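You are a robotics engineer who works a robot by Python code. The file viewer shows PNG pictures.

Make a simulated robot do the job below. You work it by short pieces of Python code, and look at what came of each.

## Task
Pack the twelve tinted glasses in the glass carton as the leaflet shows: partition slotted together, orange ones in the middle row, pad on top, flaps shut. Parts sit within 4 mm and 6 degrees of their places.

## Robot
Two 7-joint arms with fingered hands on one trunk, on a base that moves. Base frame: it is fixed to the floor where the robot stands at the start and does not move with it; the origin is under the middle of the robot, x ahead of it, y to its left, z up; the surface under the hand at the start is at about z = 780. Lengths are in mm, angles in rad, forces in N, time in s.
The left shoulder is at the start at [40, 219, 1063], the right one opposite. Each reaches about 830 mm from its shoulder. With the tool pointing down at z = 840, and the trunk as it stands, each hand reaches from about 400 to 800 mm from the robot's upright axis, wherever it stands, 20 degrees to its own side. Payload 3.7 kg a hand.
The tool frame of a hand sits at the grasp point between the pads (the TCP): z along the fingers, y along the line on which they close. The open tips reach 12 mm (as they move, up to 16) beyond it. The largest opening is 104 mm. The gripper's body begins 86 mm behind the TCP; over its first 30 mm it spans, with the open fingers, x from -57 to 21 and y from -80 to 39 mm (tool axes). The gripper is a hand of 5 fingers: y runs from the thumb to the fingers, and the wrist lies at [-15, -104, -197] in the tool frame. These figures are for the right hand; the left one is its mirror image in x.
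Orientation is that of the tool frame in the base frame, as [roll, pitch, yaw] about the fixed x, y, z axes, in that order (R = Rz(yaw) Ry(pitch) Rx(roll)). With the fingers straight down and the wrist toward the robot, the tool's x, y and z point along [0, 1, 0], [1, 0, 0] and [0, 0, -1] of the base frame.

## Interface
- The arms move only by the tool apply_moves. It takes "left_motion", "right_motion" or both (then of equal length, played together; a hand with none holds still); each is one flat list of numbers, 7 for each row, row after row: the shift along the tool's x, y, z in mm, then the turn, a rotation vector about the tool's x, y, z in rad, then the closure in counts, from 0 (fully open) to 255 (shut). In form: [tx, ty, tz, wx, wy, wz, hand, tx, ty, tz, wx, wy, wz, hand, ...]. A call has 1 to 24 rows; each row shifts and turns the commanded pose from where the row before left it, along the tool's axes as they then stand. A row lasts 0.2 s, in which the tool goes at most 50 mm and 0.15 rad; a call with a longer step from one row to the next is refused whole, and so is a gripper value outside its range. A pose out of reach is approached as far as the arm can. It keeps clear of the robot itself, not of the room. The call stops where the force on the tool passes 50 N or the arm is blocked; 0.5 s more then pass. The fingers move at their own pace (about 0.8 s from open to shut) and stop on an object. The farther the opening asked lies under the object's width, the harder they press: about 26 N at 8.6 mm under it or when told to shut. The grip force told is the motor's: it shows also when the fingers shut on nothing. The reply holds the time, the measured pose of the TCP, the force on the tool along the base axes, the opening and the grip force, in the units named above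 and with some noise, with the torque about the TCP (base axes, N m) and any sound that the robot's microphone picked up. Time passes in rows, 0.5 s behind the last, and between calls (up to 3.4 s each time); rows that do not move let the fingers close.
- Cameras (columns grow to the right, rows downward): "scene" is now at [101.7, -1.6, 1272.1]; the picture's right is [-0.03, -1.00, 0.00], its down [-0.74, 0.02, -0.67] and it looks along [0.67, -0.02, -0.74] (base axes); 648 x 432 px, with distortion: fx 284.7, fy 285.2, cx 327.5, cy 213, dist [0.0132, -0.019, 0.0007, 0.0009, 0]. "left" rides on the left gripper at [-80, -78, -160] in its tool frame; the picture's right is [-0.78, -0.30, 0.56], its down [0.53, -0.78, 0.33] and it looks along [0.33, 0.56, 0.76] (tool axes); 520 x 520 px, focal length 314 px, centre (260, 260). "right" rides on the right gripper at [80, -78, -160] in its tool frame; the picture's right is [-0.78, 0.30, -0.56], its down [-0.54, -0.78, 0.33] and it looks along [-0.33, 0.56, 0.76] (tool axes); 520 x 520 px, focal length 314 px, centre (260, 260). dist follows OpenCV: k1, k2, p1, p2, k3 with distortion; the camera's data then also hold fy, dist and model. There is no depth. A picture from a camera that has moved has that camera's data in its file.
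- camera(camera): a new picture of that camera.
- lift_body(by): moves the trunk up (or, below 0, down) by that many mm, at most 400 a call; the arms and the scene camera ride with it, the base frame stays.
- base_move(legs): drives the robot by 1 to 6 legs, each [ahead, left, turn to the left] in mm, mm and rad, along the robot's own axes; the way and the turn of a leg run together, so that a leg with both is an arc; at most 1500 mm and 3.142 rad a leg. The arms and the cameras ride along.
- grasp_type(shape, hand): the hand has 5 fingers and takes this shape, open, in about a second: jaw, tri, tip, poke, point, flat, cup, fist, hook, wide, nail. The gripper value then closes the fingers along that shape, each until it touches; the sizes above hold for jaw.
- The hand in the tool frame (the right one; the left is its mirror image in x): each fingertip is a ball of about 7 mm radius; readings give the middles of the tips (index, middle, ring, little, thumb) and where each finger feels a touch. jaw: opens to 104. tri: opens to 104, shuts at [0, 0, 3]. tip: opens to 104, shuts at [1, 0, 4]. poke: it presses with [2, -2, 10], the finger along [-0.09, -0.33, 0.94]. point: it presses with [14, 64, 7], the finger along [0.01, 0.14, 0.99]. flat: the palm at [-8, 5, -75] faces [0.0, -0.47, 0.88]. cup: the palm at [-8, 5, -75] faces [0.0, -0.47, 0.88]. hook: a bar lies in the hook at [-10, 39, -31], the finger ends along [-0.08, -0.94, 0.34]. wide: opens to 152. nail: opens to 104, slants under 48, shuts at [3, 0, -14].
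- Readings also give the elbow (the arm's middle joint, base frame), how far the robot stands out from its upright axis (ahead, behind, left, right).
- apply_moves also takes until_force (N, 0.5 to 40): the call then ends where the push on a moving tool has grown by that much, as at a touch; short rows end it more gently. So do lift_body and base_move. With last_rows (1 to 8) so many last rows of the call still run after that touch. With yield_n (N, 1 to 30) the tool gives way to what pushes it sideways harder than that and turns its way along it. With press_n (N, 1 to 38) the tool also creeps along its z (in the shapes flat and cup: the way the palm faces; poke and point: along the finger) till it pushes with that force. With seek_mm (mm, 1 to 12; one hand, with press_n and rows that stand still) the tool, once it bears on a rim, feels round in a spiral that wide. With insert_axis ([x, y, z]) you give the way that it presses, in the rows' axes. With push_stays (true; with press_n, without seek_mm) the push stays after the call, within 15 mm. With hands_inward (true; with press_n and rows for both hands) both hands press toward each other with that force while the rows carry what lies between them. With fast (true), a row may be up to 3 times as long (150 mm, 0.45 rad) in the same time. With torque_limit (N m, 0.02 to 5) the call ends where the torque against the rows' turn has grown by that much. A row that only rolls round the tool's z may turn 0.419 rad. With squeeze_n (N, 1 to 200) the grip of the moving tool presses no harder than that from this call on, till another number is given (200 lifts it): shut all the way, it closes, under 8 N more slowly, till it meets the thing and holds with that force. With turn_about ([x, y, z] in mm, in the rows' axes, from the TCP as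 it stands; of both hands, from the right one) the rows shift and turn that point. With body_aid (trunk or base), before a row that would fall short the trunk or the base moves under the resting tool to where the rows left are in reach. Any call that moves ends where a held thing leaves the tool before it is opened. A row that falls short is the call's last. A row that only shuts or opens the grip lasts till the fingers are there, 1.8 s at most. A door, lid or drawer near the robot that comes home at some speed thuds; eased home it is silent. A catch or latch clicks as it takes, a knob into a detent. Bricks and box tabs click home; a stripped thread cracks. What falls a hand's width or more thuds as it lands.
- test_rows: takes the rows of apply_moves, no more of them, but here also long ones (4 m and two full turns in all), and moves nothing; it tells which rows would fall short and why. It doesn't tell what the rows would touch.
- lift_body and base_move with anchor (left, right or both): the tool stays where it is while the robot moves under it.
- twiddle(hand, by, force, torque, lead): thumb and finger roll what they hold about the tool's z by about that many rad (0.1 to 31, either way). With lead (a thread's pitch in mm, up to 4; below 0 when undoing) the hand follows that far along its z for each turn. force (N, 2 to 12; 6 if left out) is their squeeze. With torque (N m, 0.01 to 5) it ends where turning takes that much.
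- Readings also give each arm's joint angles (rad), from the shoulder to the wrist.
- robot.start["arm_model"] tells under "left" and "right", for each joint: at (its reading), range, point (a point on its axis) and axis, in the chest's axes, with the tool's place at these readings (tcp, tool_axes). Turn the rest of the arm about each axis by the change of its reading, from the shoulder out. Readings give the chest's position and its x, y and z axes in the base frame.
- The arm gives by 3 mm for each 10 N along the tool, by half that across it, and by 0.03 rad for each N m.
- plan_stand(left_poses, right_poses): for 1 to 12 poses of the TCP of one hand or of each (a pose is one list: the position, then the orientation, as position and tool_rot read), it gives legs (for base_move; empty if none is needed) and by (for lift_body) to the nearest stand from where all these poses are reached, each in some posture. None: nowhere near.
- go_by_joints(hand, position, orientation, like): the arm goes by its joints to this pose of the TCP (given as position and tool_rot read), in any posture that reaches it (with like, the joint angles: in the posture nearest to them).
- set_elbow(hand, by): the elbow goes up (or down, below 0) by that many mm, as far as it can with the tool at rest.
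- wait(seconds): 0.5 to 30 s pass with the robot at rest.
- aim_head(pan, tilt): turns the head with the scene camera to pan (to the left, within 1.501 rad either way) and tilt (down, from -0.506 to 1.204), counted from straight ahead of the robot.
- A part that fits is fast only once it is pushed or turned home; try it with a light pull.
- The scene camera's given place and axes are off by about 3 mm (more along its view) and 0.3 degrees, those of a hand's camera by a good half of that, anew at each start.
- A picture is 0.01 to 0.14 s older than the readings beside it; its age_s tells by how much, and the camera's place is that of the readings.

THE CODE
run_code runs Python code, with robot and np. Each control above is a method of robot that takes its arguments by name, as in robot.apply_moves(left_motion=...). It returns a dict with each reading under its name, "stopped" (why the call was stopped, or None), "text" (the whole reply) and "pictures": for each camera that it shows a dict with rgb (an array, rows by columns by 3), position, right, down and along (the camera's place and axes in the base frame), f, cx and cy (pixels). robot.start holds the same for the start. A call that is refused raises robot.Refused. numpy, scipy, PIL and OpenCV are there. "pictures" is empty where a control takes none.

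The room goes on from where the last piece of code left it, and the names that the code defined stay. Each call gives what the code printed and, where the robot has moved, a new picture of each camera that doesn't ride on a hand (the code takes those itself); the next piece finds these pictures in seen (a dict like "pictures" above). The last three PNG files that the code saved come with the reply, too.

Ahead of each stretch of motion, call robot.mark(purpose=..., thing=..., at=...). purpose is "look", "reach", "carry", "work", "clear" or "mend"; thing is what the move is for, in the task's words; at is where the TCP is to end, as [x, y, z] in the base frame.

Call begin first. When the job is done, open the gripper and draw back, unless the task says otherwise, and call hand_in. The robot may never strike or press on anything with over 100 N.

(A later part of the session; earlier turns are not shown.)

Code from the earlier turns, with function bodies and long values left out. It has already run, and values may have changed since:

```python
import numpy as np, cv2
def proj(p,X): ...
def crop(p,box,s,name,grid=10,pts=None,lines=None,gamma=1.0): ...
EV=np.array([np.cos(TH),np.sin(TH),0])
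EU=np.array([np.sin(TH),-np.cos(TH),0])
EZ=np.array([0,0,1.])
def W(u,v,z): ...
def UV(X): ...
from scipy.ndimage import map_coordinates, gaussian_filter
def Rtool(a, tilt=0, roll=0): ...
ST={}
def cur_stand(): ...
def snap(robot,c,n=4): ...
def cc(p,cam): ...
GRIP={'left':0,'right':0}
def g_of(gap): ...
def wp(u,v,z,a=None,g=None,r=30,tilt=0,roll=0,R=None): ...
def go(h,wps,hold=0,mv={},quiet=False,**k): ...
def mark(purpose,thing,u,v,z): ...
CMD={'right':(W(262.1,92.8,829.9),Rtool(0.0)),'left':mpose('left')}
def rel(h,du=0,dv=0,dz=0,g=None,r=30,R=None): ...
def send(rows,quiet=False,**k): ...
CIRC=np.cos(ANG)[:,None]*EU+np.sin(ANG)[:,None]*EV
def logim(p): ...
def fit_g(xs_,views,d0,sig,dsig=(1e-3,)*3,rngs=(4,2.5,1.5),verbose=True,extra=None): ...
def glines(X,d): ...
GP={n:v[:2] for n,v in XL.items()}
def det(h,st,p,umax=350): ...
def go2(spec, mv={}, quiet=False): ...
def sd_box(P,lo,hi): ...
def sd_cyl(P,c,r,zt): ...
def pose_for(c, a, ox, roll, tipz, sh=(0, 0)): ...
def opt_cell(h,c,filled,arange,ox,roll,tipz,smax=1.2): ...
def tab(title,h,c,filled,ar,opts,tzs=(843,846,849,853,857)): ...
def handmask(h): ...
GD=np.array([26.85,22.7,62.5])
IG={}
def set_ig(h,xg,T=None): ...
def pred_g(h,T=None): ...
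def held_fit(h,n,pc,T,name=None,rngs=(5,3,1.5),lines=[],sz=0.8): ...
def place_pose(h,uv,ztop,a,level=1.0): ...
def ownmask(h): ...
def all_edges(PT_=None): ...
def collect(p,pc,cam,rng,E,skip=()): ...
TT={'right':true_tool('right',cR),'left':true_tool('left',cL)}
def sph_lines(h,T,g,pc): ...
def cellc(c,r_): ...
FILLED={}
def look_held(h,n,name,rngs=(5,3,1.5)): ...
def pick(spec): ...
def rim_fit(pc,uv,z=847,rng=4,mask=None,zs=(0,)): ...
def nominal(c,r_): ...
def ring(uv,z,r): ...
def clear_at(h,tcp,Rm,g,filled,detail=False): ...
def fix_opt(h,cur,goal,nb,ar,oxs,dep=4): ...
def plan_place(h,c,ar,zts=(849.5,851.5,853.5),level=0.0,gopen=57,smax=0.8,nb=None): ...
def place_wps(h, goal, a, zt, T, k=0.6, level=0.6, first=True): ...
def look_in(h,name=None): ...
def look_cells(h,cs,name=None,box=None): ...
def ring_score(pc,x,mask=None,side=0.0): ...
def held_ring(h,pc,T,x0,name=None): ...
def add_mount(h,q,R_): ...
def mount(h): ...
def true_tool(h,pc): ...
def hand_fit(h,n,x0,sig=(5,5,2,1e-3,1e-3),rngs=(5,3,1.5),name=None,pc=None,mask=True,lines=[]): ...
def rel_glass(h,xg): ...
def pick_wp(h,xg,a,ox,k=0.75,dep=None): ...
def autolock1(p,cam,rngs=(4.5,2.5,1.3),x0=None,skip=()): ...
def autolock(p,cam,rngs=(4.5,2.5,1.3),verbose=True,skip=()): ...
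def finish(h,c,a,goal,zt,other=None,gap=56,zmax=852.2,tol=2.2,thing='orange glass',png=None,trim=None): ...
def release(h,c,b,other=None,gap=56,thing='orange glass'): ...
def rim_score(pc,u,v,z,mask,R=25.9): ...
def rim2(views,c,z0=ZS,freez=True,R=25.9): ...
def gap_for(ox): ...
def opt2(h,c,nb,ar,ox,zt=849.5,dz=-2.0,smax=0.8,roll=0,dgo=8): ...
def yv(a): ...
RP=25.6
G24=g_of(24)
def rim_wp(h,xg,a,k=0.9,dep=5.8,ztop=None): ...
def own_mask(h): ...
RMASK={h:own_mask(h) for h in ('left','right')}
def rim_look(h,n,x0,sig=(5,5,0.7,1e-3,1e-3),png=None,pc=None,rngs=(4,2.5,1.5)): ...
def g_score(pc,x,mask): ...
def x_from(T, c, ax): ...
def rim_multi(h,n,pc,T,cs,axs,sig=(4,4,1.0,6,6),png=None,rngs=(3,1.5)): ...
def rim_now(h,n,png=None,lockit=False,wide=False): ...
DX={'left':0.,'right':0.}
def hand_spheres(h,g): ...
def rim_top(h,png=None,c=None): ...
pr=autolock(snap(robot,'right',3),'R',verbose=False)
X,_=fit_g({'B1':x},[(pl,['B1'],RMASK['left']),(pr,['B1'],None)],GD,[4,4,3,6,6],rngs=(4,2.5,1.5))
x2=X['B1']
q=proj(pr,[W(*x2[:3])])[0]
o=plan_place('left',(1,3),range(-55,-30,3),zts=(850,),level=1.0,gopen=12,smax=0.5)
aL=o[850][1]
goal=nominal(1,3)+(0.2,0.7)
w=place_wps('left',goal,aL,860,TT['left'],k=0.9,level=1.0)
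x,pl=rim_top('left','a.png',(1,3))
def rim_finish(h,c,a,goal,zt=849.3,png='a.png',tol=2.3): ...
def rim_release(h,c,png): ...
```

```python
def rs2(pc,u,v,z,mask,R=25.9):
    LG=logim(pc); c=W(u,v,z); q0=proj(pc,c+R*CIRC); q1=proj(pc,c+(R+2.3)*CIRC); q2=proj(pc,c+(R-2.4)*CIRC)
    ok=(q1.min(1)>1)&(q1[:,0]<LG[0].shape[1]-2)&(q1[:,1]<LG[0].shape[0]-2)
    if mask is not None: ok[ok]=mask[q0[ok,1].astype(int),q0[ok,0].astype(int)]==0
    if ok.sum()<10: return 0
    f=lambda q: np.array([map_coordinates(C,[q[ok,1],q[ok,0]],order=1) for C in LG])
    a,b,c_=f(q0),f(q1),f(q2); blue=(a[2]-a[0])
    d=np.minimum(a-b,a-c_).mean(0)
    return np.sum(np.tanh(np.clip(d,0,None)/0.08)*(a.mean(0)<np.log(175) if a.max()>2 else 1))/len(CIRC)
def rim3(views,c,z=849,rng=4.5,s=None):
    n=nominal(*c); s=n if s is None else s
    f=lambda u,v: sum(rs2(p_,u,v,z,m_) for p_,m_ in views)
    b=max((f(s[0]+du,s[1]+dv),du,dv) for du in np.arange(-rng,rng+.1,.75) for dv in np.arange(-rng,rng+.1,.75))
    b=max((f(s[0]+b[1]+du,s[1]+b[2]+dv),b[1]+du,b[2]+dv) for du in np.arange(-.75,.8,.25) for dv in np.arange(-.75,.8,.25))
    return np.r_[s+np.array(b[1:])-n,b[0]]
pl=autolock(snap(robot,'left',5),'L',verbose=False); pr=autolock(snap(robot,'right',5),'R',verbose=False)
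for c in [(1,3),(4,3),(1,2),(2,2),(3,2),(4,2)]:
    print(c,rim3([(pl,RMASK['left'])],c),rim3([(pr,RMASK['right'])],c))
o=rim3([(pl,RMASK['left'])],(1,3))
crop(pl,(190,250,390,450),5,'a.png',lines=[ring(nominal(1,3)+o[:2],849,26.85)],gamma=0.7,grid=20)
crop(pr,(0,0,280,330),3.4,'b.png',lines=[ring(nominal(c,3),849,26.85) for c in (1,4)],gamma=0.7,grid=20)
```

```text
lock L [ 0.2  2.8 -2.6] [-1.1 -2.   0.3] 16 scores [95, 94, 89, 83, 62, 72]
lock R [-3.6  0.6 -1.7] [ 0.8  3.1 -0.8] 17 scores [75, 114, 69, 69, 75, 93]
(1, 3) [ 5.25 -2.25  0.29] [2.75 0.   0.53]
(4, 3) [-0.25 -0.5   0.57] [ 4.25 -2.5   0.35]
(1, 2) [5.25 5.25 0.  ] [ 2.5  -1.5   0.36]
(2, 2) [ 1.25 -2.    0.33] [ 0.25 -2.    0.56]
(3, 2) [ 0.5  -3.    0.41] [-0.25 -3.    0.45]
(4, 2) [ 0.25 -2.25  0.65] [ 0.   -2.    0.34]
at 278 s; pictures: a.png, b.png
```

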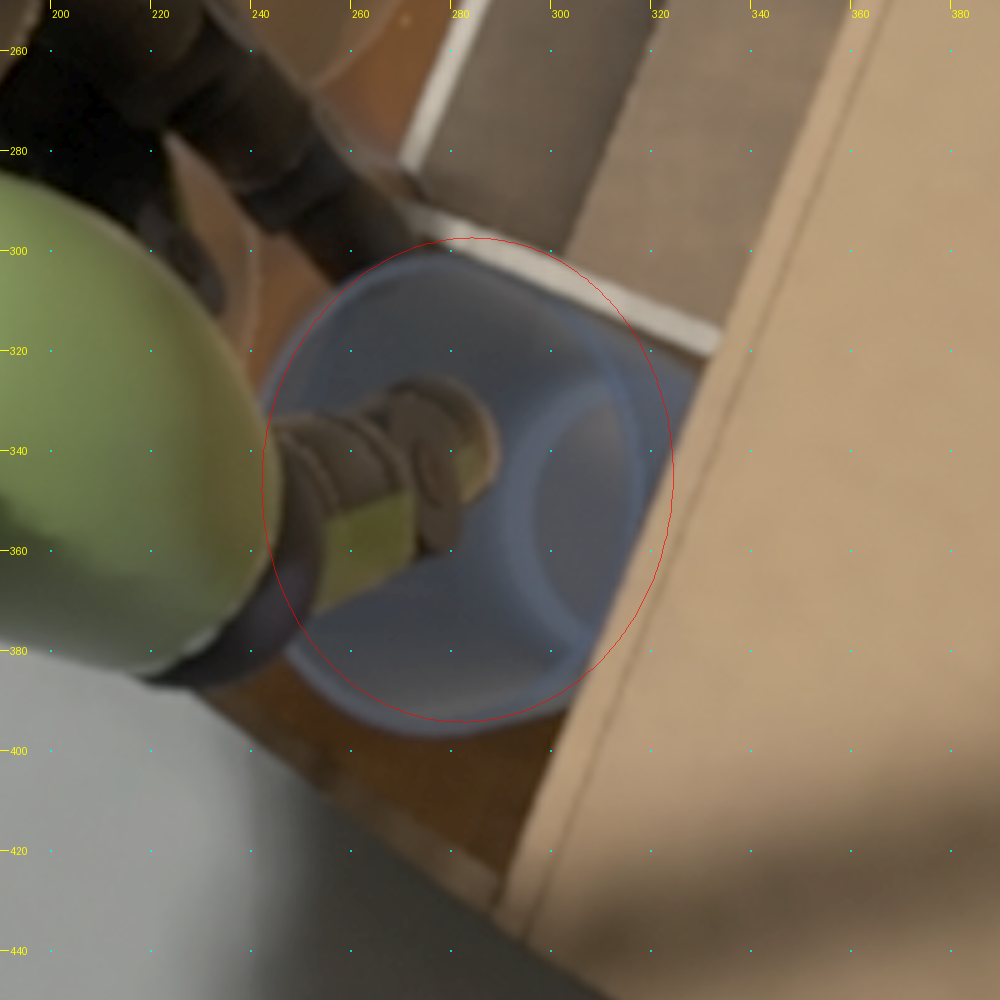

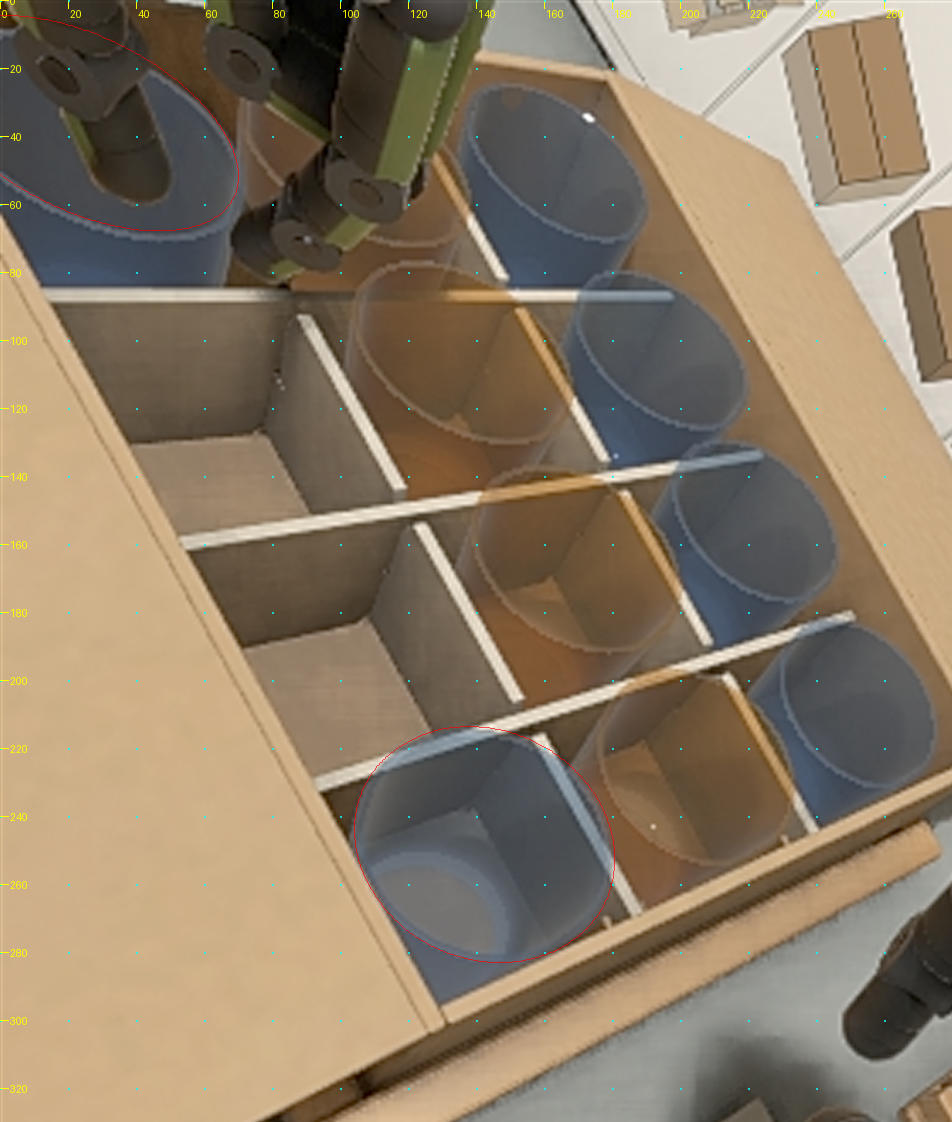

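```python
print(rim3([(pl,RMASK['left'])],(1,3),rng=1.5,s=nominal(1,3)+(2,0))+0)
for z in (848,849,850):
    print(z,rim3([(pl,RMASK['left'])],(1,3),z=z,rng=0.75,s=nominal(1,3)+(2,0)),rim3([(pr,RMASK['right'])],(1,3),z=z,rng=1.5,s=nominal(1,3)+(2,0)))
crop(pl,(220,285,340,410),8,'a.png',lines=[ring(nominal(1,3)+(2,0.2),849,26.85)],gamma=0.7,grid=20)
```

```text
[3.75 0.25 0.22]
848 [3.5 1.5 0.2] [1.5  0.5  0.53]
849 [3.5  1.25 0.22] [2.75 0.   0.53]
850 [3.5  0.75 0.23] [ 3.75 -0.5   0.53]
at 278 s; pictures: a.png
```

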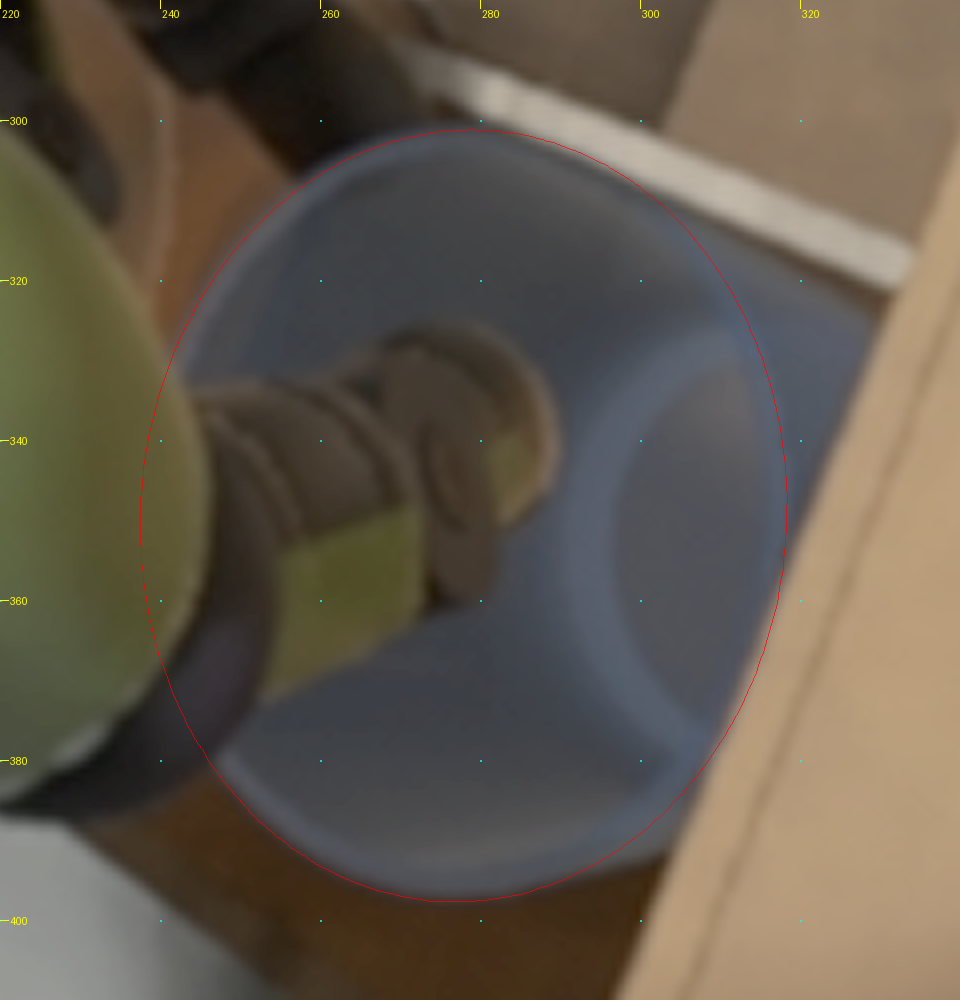

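```python
FILLED[(1,3)]=nominal(1,3)+(2.1,0.2)
aL=-45; tL=GP['B4']+RP*yv(aL)+(2,1.5); cl=UV(CMD['left'][0])
mark('reach','blue glass',tL[0],tL[1],876)
r=go('left',[rel('left',dz=28,r=6),wp(cl[0]-40,cl[1],892,r=20,g=G24),wp(tL[0]+40,tL[1],890,r=20),wp(*tL,876,a=aL)],vmax=34,wmax=0.08,acc=9)
xl,pl=hand_fit('left','B4',np.r_[GP['B4'],843,0,0],sig=(5,5,1,1e-3,1e-3),mask=False)
crop(pl,(180,240,420,480),4.5,'a.png',lines=glines({'a':xl},GD),gamma=0.7,grid=20)
```

```text
stopped:  | t 281.7
  left uv [-327.62  -50.41  875.4 ] err [-0.14  0.94 -0.6 ] mrad [ 2.54 -1.12  2.98] F [-0.48 -0.3   0.5 ] gap 23.2 ff 0.2 elb [-644. -295. 1118.]
 B4:-0.0/0.2(91)
left B4 [-346.22  -70.73  843.43   -0.      0.  ] in tool [ -2.55 -26.47  33.04] cam-tool minus read [-1.78  0.2   1.12]
at 282 s; pictures: scene, a.png
```

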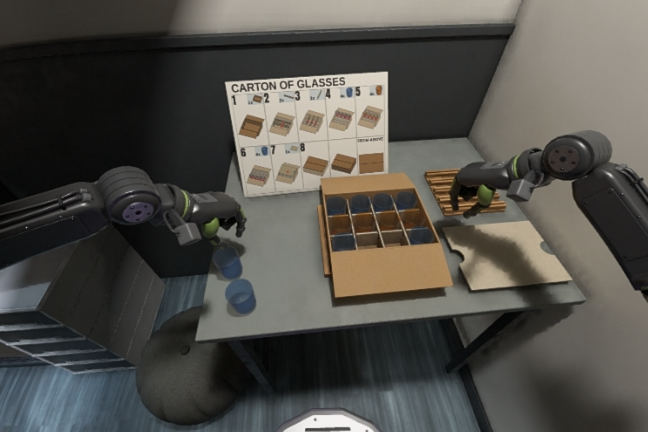

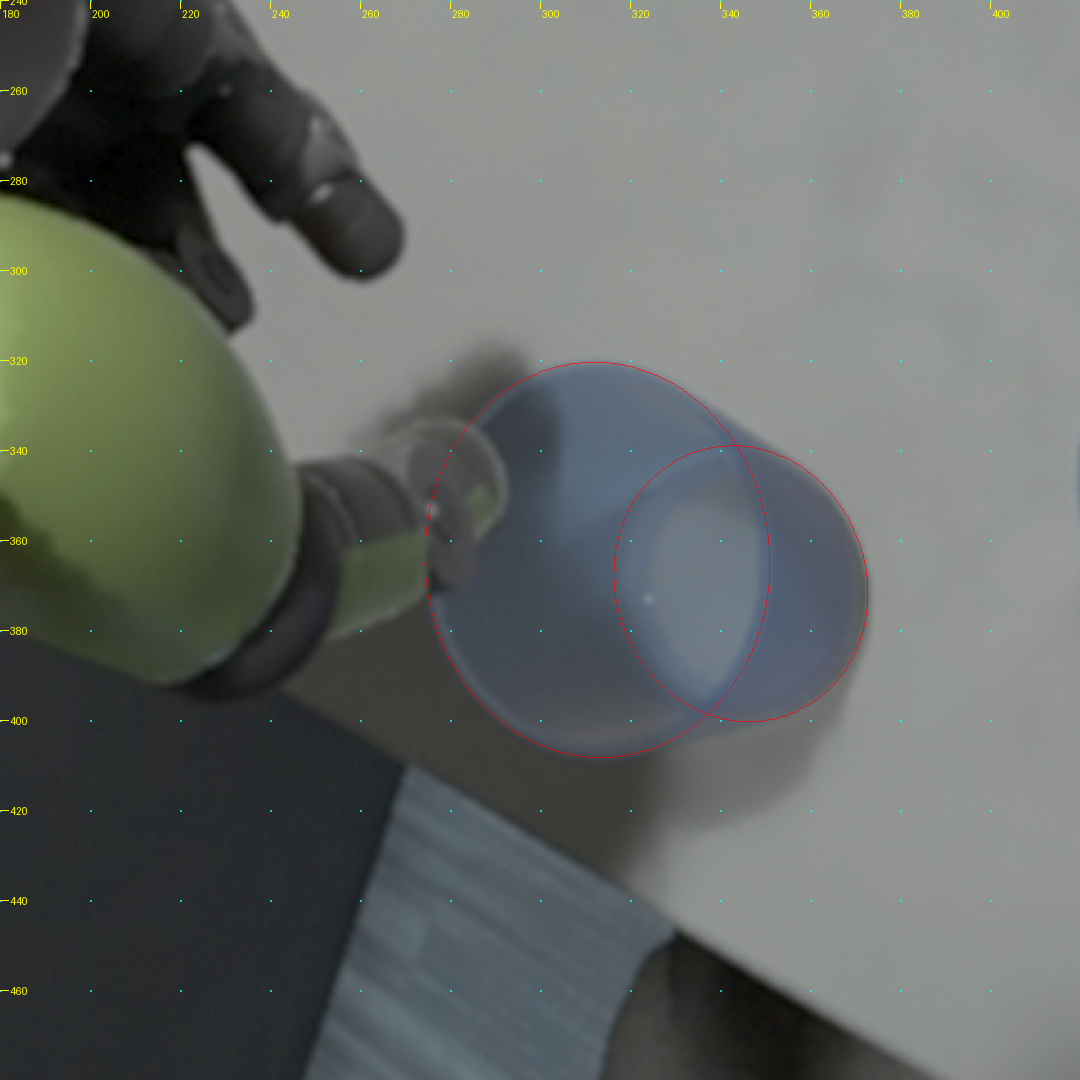

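```python
def rim_pick(h,n,xg,a,png='a.png',sq=11,want=(0.5,-22.5,-2.4)):
    R0=Rtool(a); t=W(*xg[:3])-R0@np.array(want); p=t+0.9*(CMD[h][0]-TT[h][0])
    mark('reach','blue glass',*UV(t))
    r=go(h,[dict(p=p+16*EZ,R=R0,r=8),dict(p=p,R=R0)],mv=dict(until_force=3),vmax=14,acc=8)
    if r['stopped']: return False
    x,pc=rim_look(h,n,xg); e=IG[h][0]-np.array(want)
    if np.abs(e).max()>5: print('too far',e); return False
    e=np.where(np.abs(e)>np.array([2.2,2.5,1.3]),0.7*e,0); print('trim',e)
    mark('work','blue glass',*UV(t))
    r=send({h:([*map(float,e),0,0,0,float(GRIP[h])] if np.abs(e).max()>0 else [])+[0,0,0,0,0,0,255.]},squeeze_n=sq)
    print(ST[h+'_fingertips'])
    pc=cc(snap(robot,h,3),h[0].upper()); TT[h]=true_tool(h,pc)
    rim_multi(h,n,pc,TT[h],[(a_,b_,-2.8) for a_ in (-2,1,4) for b_ in (-21,-24)],[(0,0),(0,-3),(0,3)],sig=(4,4,1.2,6,6),png=png)
    return True
rim_pick('left','B4',xl,aL)
```

```text
stopped:  | t 283.6
  left uv [-329.67  -54.65  839.9 ] err [-1.44  1.55 -0.66] mrad [1.13 0.29 2.98] F [-0.06 -1.12  0.1 ] gap 23.2 ff 0.2 elb [-642. -294. 1106.]
 B4:-0.1/0.2(74)
left B4 top [-346.29  -71.42  843.47] tilt [-0.  0.] bottom [-346.29  -71.42] in tool [ -0.68 -23.02  -3.02] [ 0.05 -0.01]
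trim [0. 0. 0.]
stopped:  | t 285.3
  left uv [-329.69  -54.34  839.9 ] err [-1.47  1.86 -0.66] mrad [1.13 0.29 2.98] F [-0.51  0.43  0.4 ] gap 0.1 ff 10.9 elb [-641. -294. 1102.]
  >> left_mean force: [0.05, 0.03, 0.06] | left_touch: [[-0.9, 0.0, 4.3], -, -, -, [-0.9, -3.2, 1.8]] | right_mean force: [0.22, -0.11, -0.05]
[[-1.3, 4.3, 3.6], [7.9, -3.3, -52.0], [25.0, -7.4, -59.1], [35.5, -8.1, -65.4], [0.1, -8.1, 3.1]]
left B4 scores [56, 53, 51, 50, 50, 49] top [-348.8   -71.04  843.73] tilt [0.75 0.02] bottom [-347.98  -71.02] in tool [  1.14 -24.79  -3.34] [-0.49  0.52]
at 285 s; pictures: scene, a.png
```

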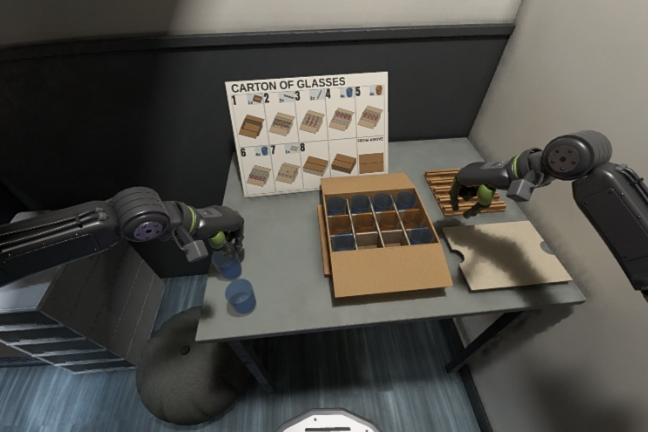

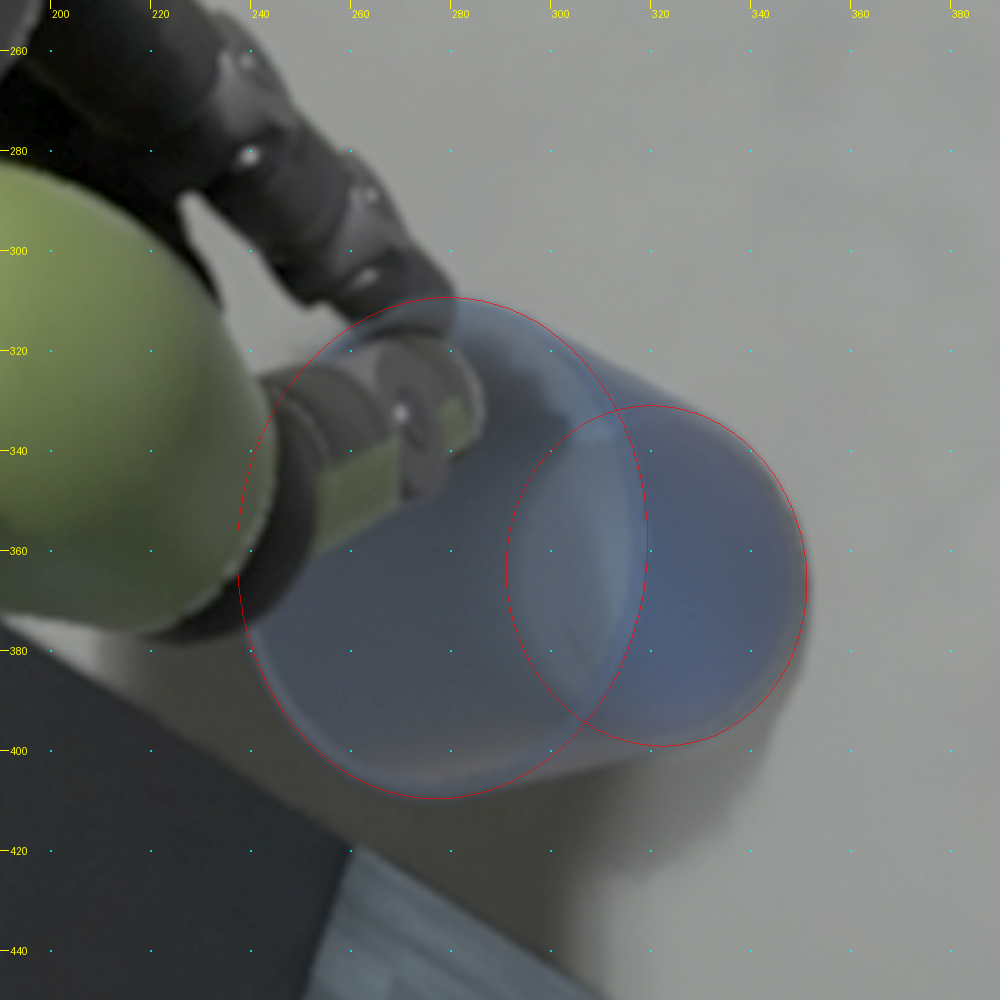

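```python
IG['left']=(IG['left'][0]+np.array([0,0,0.9]),np.array([0,np.radians(2.5),1.]))
aL=-43
p1,R1=place_pose('left',nominal(2,3)+(2.5,3.5),927,aL,0.9)
mark('carry','blue glass',*UV(p1))
r=go('left',[rel('left',dz=86,r=30),dict(p=p1+8*EZ-50*EU,r=25),dict(p=p1,R=R1)],vmax=28,wmax=0.08,acc=6)
print(ST['left_fingertips'])
x,pl=rim_now('left','B4','a.png',lockit=True,wide=True)
def two_view(h,n,x,pc):
    o='right' if h=='left' else 'left'; po=autolock(snap(robot,o,3),o[0].upper(),verbose=False)
    X,_=fit_g({n:x},[(pc,[n],RMASK[h]),(po,[n],None)],GD,[4,4,3,6,6],rngs=(4,2.5,1.5)); x2=X[n]; set_ig(h,x2,TT[h]); print(x2,x2[:2]+np.radians(x2[3:])*63,IG[h][0],np.degrees(IG[h][1][:2])); return x2
x2=two_view('left','B4',x,pl)
```

```text
stopped:  | t 289.9
  left uv [-15.03 -42.05 922.7 ] err [-1.38  0.78 -0.89] mrad [ 5.52 -2.41  0.07] F [ 0.04  0.61 -0.3 ] gap 0.1 ff 11.6 elb [-383. -162. 1126.]
  >> left_touch: [[-2.6, 0.1, 4.0], -, -, -, [-2.1, -3.2, 3.3]]
[[-3.7, 3.9, 4.1], [8.3, -1.6, -58.2], [24.3, -4.5, -66.1], [37.0, -5.7, -69.4], [-1.2, -8.9, 3.0]]
lock L [ 2.1  1.3 -1.6] [ 0.4 -1.  -1.7] 15 scores [90, 90, 61, 86, 54, 74]
left true [-17.19 -44.59 922.6 ] cmd [-13.66 -42.83 923.59]
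left B4 scores [49, 49, 49, 49, 49, 48] top [-34.44 -62.08 927.36] tilt [ 0.59 -0.28] bottom [-33.79 -62.38] in tool [  0.75 -24.7   -3.92] [-0.78  2.14]
lock R [-3.9  1.1 -2.4] [ 1.5  3.6 -1.3] 17 scores [78, 107, 58, 56, 78, 85]
 B4:0.0/0.3(72) B4:0.1/0.5(94)
[-34.46 -62.   927.09   0.44  -0.58] [-33.97 -62.63] [  0.81 -24.64  -3.65] [-0.87  1.81]
at 290 s; pictures: scene, a.png
```

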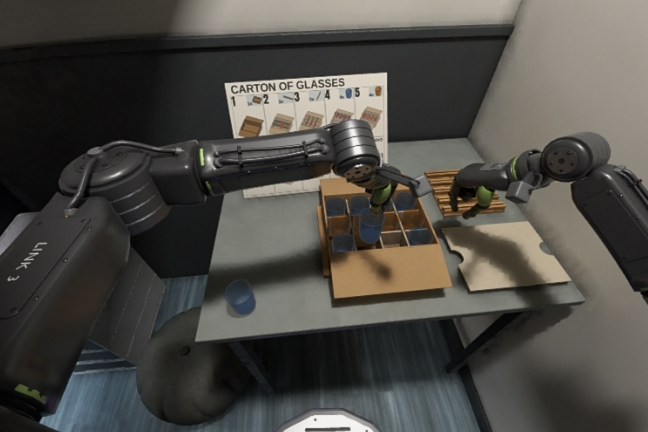

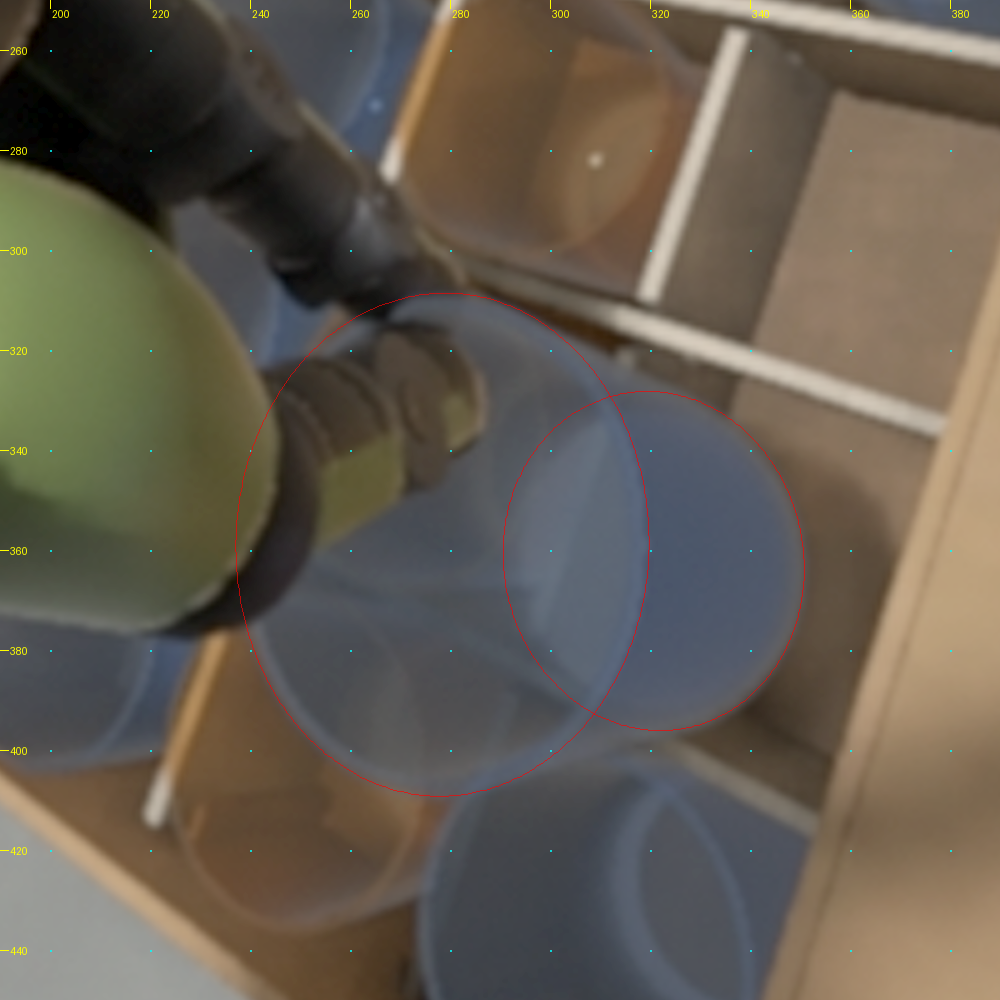

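```python
DX['left']=-2.5
o=plan_place('left',(2,3),range(-55,-30,3),zts=(850,851.5),level=1.0,gopen=10,smax=0.5)
aL=o[851.5][1]; goal=nominal(2,3)+(0.8,0.7)
w=place_wps('left',goal,aL,860,TT['left'],k=0.9,level=1.0)
mark('carry','blue glass',*UV(w[-1]['p']))
r=go('left',w,mv=dict(until_force=2.5),vmax=5,acc=3,vend=3,wmax=0.04)
print(ST['left_fingertips'])
x,pl=rim_top('left','a.png',(2,3))
```

```text
left (2, 3) 850 1.4 -40 (-0.5, 0) {'wall': [42.1, 19.7], 'part': [1.9, 10.1], 'nb': [1.6, 13.8]} {'wall': [45.8, 17.6], 'part': [-0.0, 13.1], 'nb': [-0.0, 16.8]}
left (2, 3) 851.5 2.7 -37 (0, -0.5) {'wall': [42.7, 20.0], 'part': [3.4, 10.8], 'nb': [3.0, 13.6]} {'wall': [46.7, 17.7], 'part': [1.3, 13.5], 'nb': [1.3, 16.9]}
stopped:  | t 293.3
  left uv [-13.46 -41.92 854.7 ] err [ 1.02  0.28 -1.74] mrad [ 1.31  1.82 -3.61] F [-0.68  0.16 -0.7 ] gap 0.1 ff 11.8 elb [-372. -163. 1091.]
  >> left_touch: [[-3.0, -0.3, 4.4], -, -, -, [-2.7, -2.9, 3.0]]
[[-3.7, 3.9, 4.1], [8.3, -1.6, -58.2], [24.3, -4.5, -66.1], [37.0, -5.7, -69.4], [-1.2, -8.9, 3.0]]
lock L [ 1.9  2.  -2. ] [ 2.1 -2.6 -1.9] 15 scores [57, 84, 32, 64, 59, 62]
left true [-15.73 -44.74 854.39] cmd [-14.48 -42.2  856.44] pred [-31.13 -63.81 858.91  -0.08  -0.18] rim [  0.43 -30.13 -64.56 858.91] [ 3.68 -0.95]
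at 293 s; pictures: scene, a.png
```

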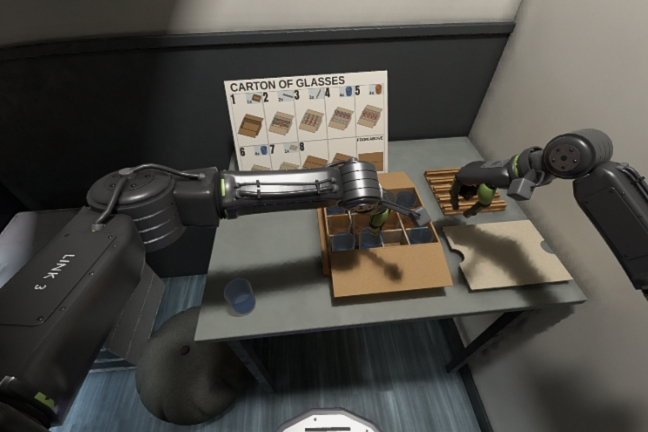

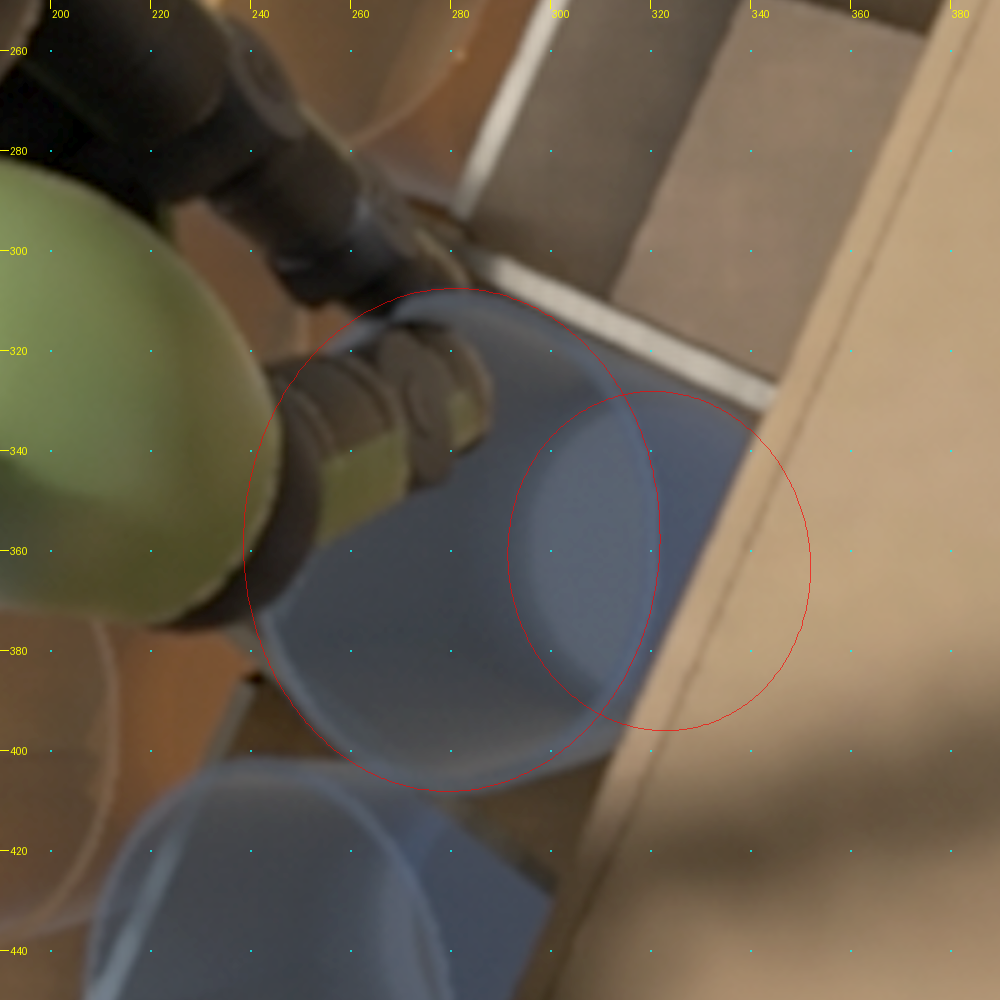

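```python
set_ig('left',np.r_[-30.5,-64.9,x[2],-0.2,0.1],TT['left'])
def rim_release(h,c,png):
    mark('clear','blue glass',*UV(CMD[h][0]))
    r=send({h:[0,0,0,0,0,0,g_of(10)]})
    o='right' if h=='left' else 'left'
    pc=autolock(snap(robot,h,3),h[0].upper(),verbose=False); TT[h]=true_tool(h,pc); po=autolock(snap(robot,o,3),o[0].upper(),verbose=False)
    a=rim3([(pc,RMASK[h])],c,z=848.5,rng=3); b=rim3([(po,RMASK[o])],c,z=848.5,rng=3.75); print('own',a,'other',b); FILLED[c]=nominal(*c)+b[:2]
    crop(pc,(130,250,330,450) if h=='right' else (190,250,390,450),5,png,lines=[ring(FILLED[c],848.5,26.85)],gamma=0.7,grid=20)
rim_finish('left',(2,3),aL,nominal(2,3)+(0.3,0.7),zt=850.3,tol=2.5)
```

```text
stopped:  | t 294.7
  left uv [-17.28 -40.28 844.6 ] err [ 0.27 -0.12 -3.24] mrad [-0.58  0.54  3.1 ] F [-0.15  0.24 -0.1 ] gap 0.1 ff 10.8 elb [-375. -164. 1086.]
  >> left_touch: [[-2.6, 0.5, 4.6], -, -, -, [-3.4, -3.4, 2.9]]
lock L [ 1.3  2.6 -2.1] [ 0.  -0.8 -0.4] 15 scores [55, 85, 48, 83, 54, 59]
left true [-20.07 -43.06 845.16] cmd [-17.55 -40.16 847.84] pred [-34.7  -63.33 849.64   0.1   -0.01] rim [  0.45 -34.2  -62.58 849.64] [-0.38  1.02]
bottom off [-0.52  0.63] True
stopped:  | t 296.0
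  left uv [-17.46 -39.72 844.7 ] err [ 0.1   0.44 -3.14] mrad [-0.58  0.54  3.1 ] F [ 0.25 -0.68  1.  ] gap 14.6 ff 0.1 elb [-375. -164. 1086.]
  >> left_mean force: [-0.14, 0.1, 0.28] | right_mean force: [0.03, 0.04, 0.1]
lock L [ 1.   1.8 -1.9] [-0.7 -2.1 -2.5] 15 scores [88, 87, 47, 84, 54, 66]
lock R [-3.9  1.2 -2.4] [ 1.   3.4 -0.9] 16 scores [68, 101, 64, 53, 76, 68]
own [3.   0.75 0.25] other [1.75 0.25 0.66]
at 296 s; pictures: scene, a.png
```

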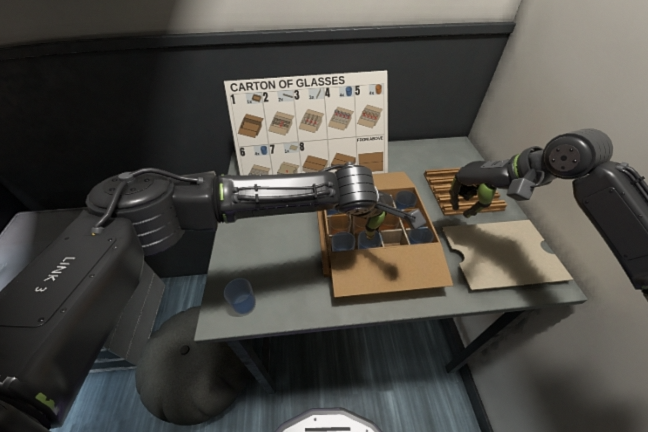

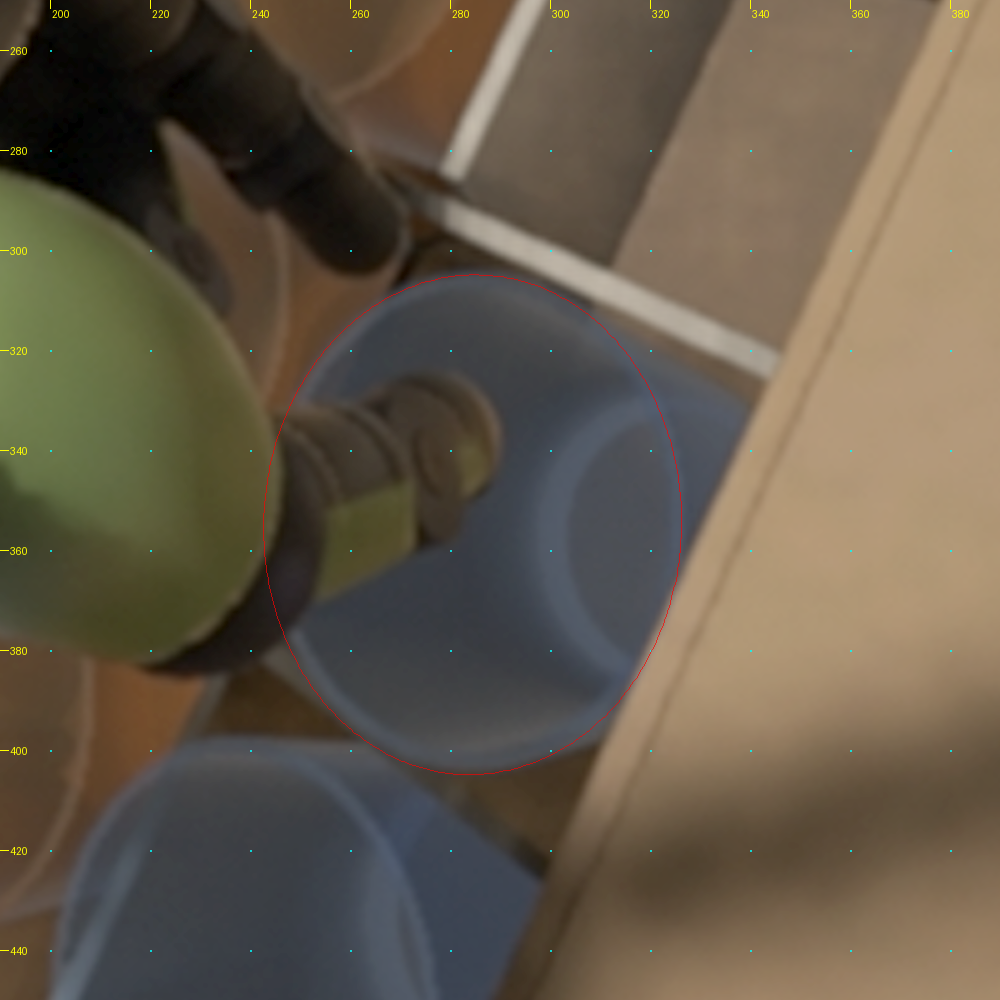

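```python
aL=-48; tL=GP['B5']+23*yv(aL)+(3,1.5); cl=UV(CMD['left'][0])
mark('reach','blue glass',tL[0],tL[1],876)
r=go('left',[rel('left',dz=28,r=6),wp(cl[0]-40,cl[1]-10,893,r=20,g=G24),wp(tL[0]+40,tL[1]+12,891,r=20),wp(*tL,876,a=aL)],vmax=34,wmax=0.08,acc=9)
xl,pl=hand_fit('left','B5',np.r_[GP['B5'],843,0,0],sig=(5,5,1,1e-3,1e-3),mask=False)
crop(pl,(180,240,420,480),4.5,'a.png',lines=glines({'a':xl},GD),gamma=0.7,grid=20)
```

```text
stopped:  | t 299.3
  left uv [-289.21 -137.17  875.7 ] err [ 1.77  0.35 -0.3 ] mrad [-1.59  4.75  1.35] F [1.35 0.91 0.4 ] gap 22.6 ff 0.1 elb [-648. -302. 1124.]
 B5:0.0/0.2(82)
left B5 [-308.3  -154.9   841.81   -0.      0.  ] in tool [  0.34 -24.23  32.82] cam-tool minus read [-0.75 -1.75 -1.13]
at 299 s; pictures: scene, a.png
```

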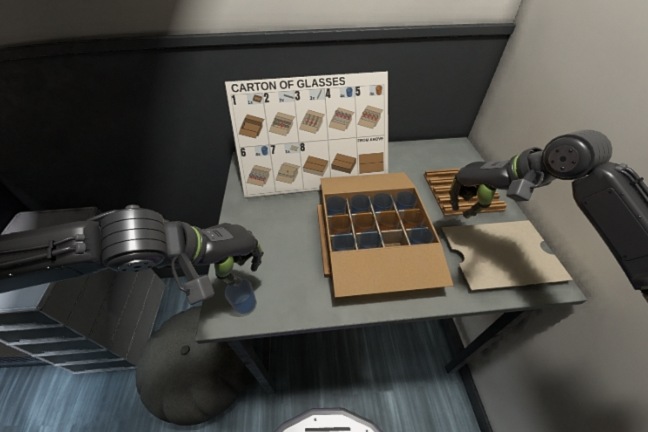

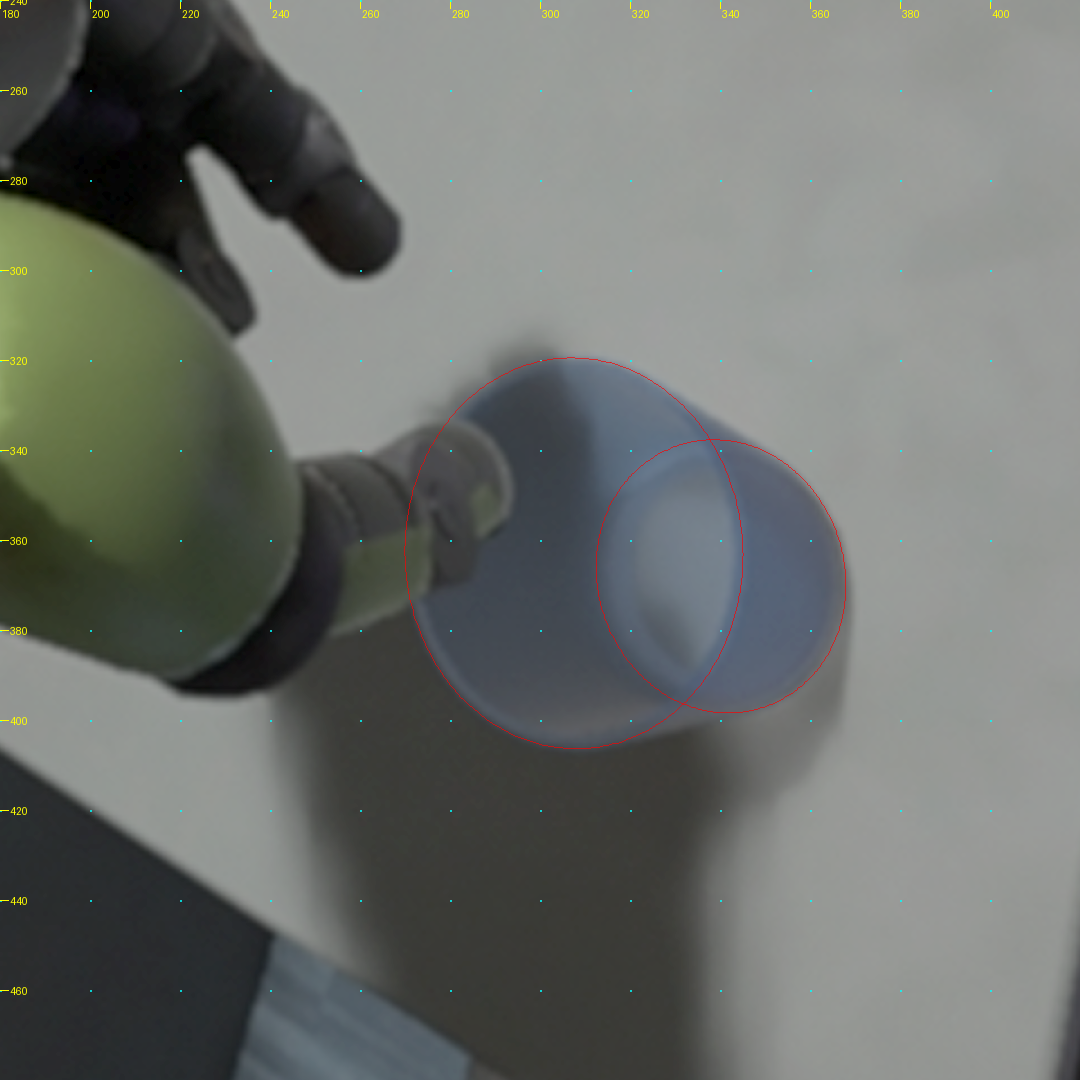

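```python
rim_pick('left','B5',xl,aL,want=(0.5,-23.5,-2.0))
```

```text
stopped:  | t 301.7
  left uv [-289.39 -139.19  840.1 ] err [ 2.04 -0.91 -1.  ] mrad [-1.59  4.75  1.35] F [ 0.03 -0.73 -0.3 ] gap 22.6 ff 0.1 elb [-648. -297. 1111.]
 B5:-0.1/0.2(69)
left B5 top [-308.41 -153.47  842.69] tilt [-0.  0.] bottom [-308.41 -153.47] in tool [  1.41 -23.74  -3.24] [-0.07  0.05]
trim [0. 0. 0.]
stopped:  | t 303.4
  left uv [-290.45 -139.34  838.7 ] err [ 0.97 -1.06 -2.4 ] mrad [0.49 3.93 3.35] F [ 0.25 -0.26  0.9 ] gap 0.1 ff 11.2 elb [-645. -297. 1113.]
  >> left_mean force: [0.04, -0.08, 0.2] | left_touch: [[-2.4, 3.3, 3.7], -, -, -, [-0.7, -0.5, 2.6]] | right_mean force: [0.21, -0.09, -0.01]
[[-2.3, 7.8, 3.9], [7.9, -4.8, -52.4], [25.1, -6.5, -60.1], [35.9, -7.4, -66.1], [-0.1, -4.8, 2.9]]
left B5 scores [47, 42, 39, 37, 35, 35] top [-308.35 -148.33  843.43] tilt [-0.42 -1.18] bottom [-308.81 -149.62] in tool [  4.73 -20.09  -4.45] [-0.62 -0.94]
at 303 s; pictures: scene, a.png
```

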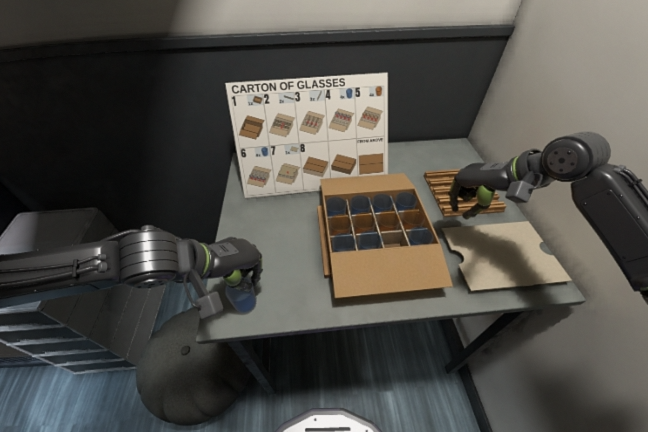

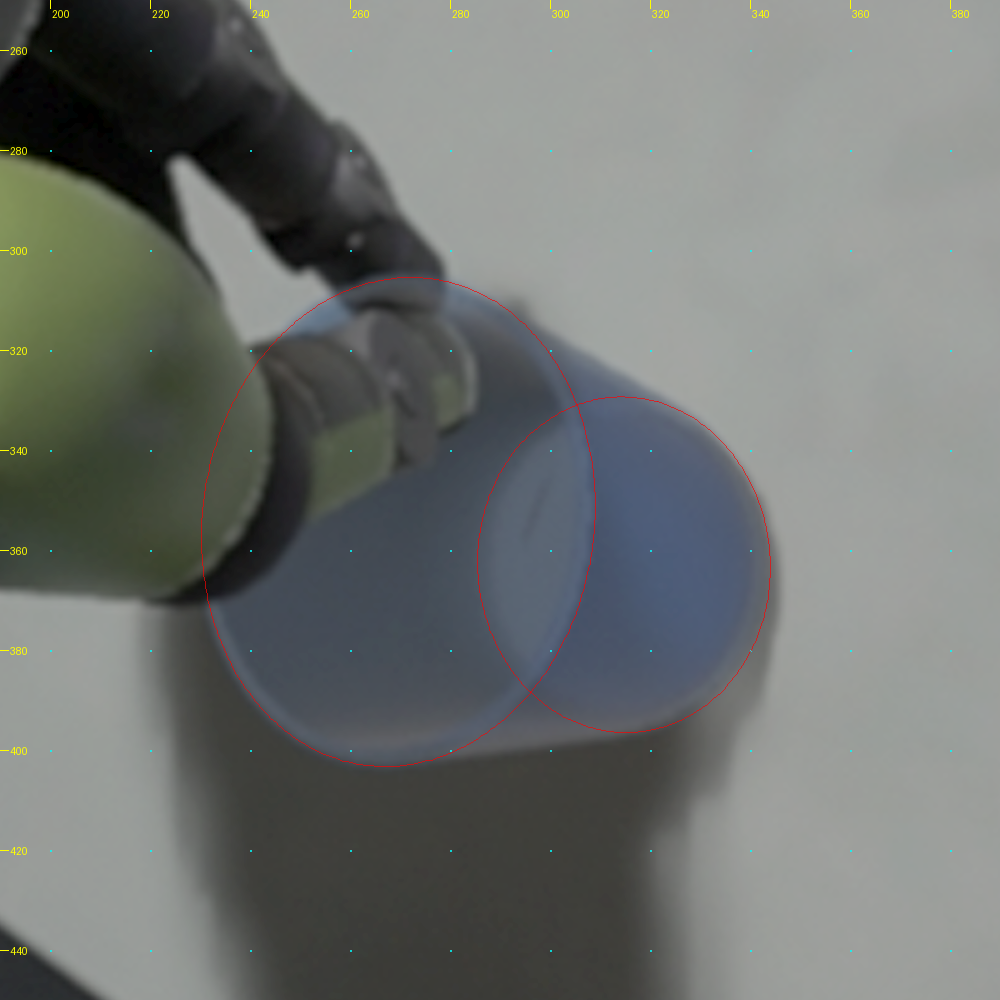

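```python
IG['left']=(IG['left'][0]+np.array([0,0,0.9]),np.array([0,np.radians(1.5),1.]))
aL=-34
print(det('left',cur_stand(),(42,-44,848,aL)))
p1,R1=place_pose('left',nominal(3,3)+(2.5,3),927,aL,0.9)
mark('carry','blue glass',*UV(p1))
r=go2({'left':([rel('left',dz=86,r=30),dict(p=p1+8*EZ-50*EU-15*EV,r=25),dict(p=p1,R=R1)],dict(vmax=28,wmax=0.08,acc=6)),'right':([wp(188,-45,905,a=30)],dict(vmax=6,acc=2),6)})
print(ST['left_fingertips'])
x,pl=rim_now('left','B5','a.png',lockit=True,wide=True)
x2=two_view('left','B5',x,pl)
```

```text
0.34j2
rows 21
stopped:  | t 308.4
  left uv [ 45.31 -46.87 920.3 ] err [ 2.22 -0.32 -2.67] mrad [ 1.65  2.5  -2.  ] F [-0.44  0.31 -1.  ] gap 0.1 ff 10.6 elb [-313. -167. 1135.]
  right uv [187.96 -44.71 904.6 ] err [-0.04  0.29 -0.4 ] mrad [-2.38  0.93  2.99] F [-0.42  0.41  0.5 ] gap 11.8 ff 0.0 elb [ 309. -400. 1013.]
  >> left_touch: [[-1.7, 1.9, 4.3], -, -, -, [-2.1, 0.2, 2.9]]
[[-2.3, 7.8, 3.9], [7.3, -3.0, -58.0], [24.9, -4.1, -66.1], [36.7, -5.5, -70.9], [-2.7, -5.9, 3.0]]
lock L [ 0.4  1.5 -2.1] [-2.   3.1 -1.5] 14 scores [73, 71, 56, 39, 51, 42]
left true [ 43.28 -49.11 919.68] cmd [ 43.09 -46.55 922.97]
left B5 scores [48, 48, 48, 48, 48, 47] top [ 28.1  -63.68 924.35] tilt [ 2.4  -1.32] bottom [ 30.73 -65.14] in tool [  4.38 -20.7   -4.1 ] [-2.64  1.83]
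lock R [-3.8  1.7 -1.4] [ 2.4  5.2 -0.9] 16 scores [65, 93, 54, 57, 64, 63]
 B5:0.0/0.2(65) B5:0.2/0.3(122)
[ 27.87 -64.14 923.78   2.31  -0.72] [ 30.41 -64.93] [  4.31 -21.19  -3.52] [-2.23  2.28]
at 308 s; pictures: scene, a.png
```

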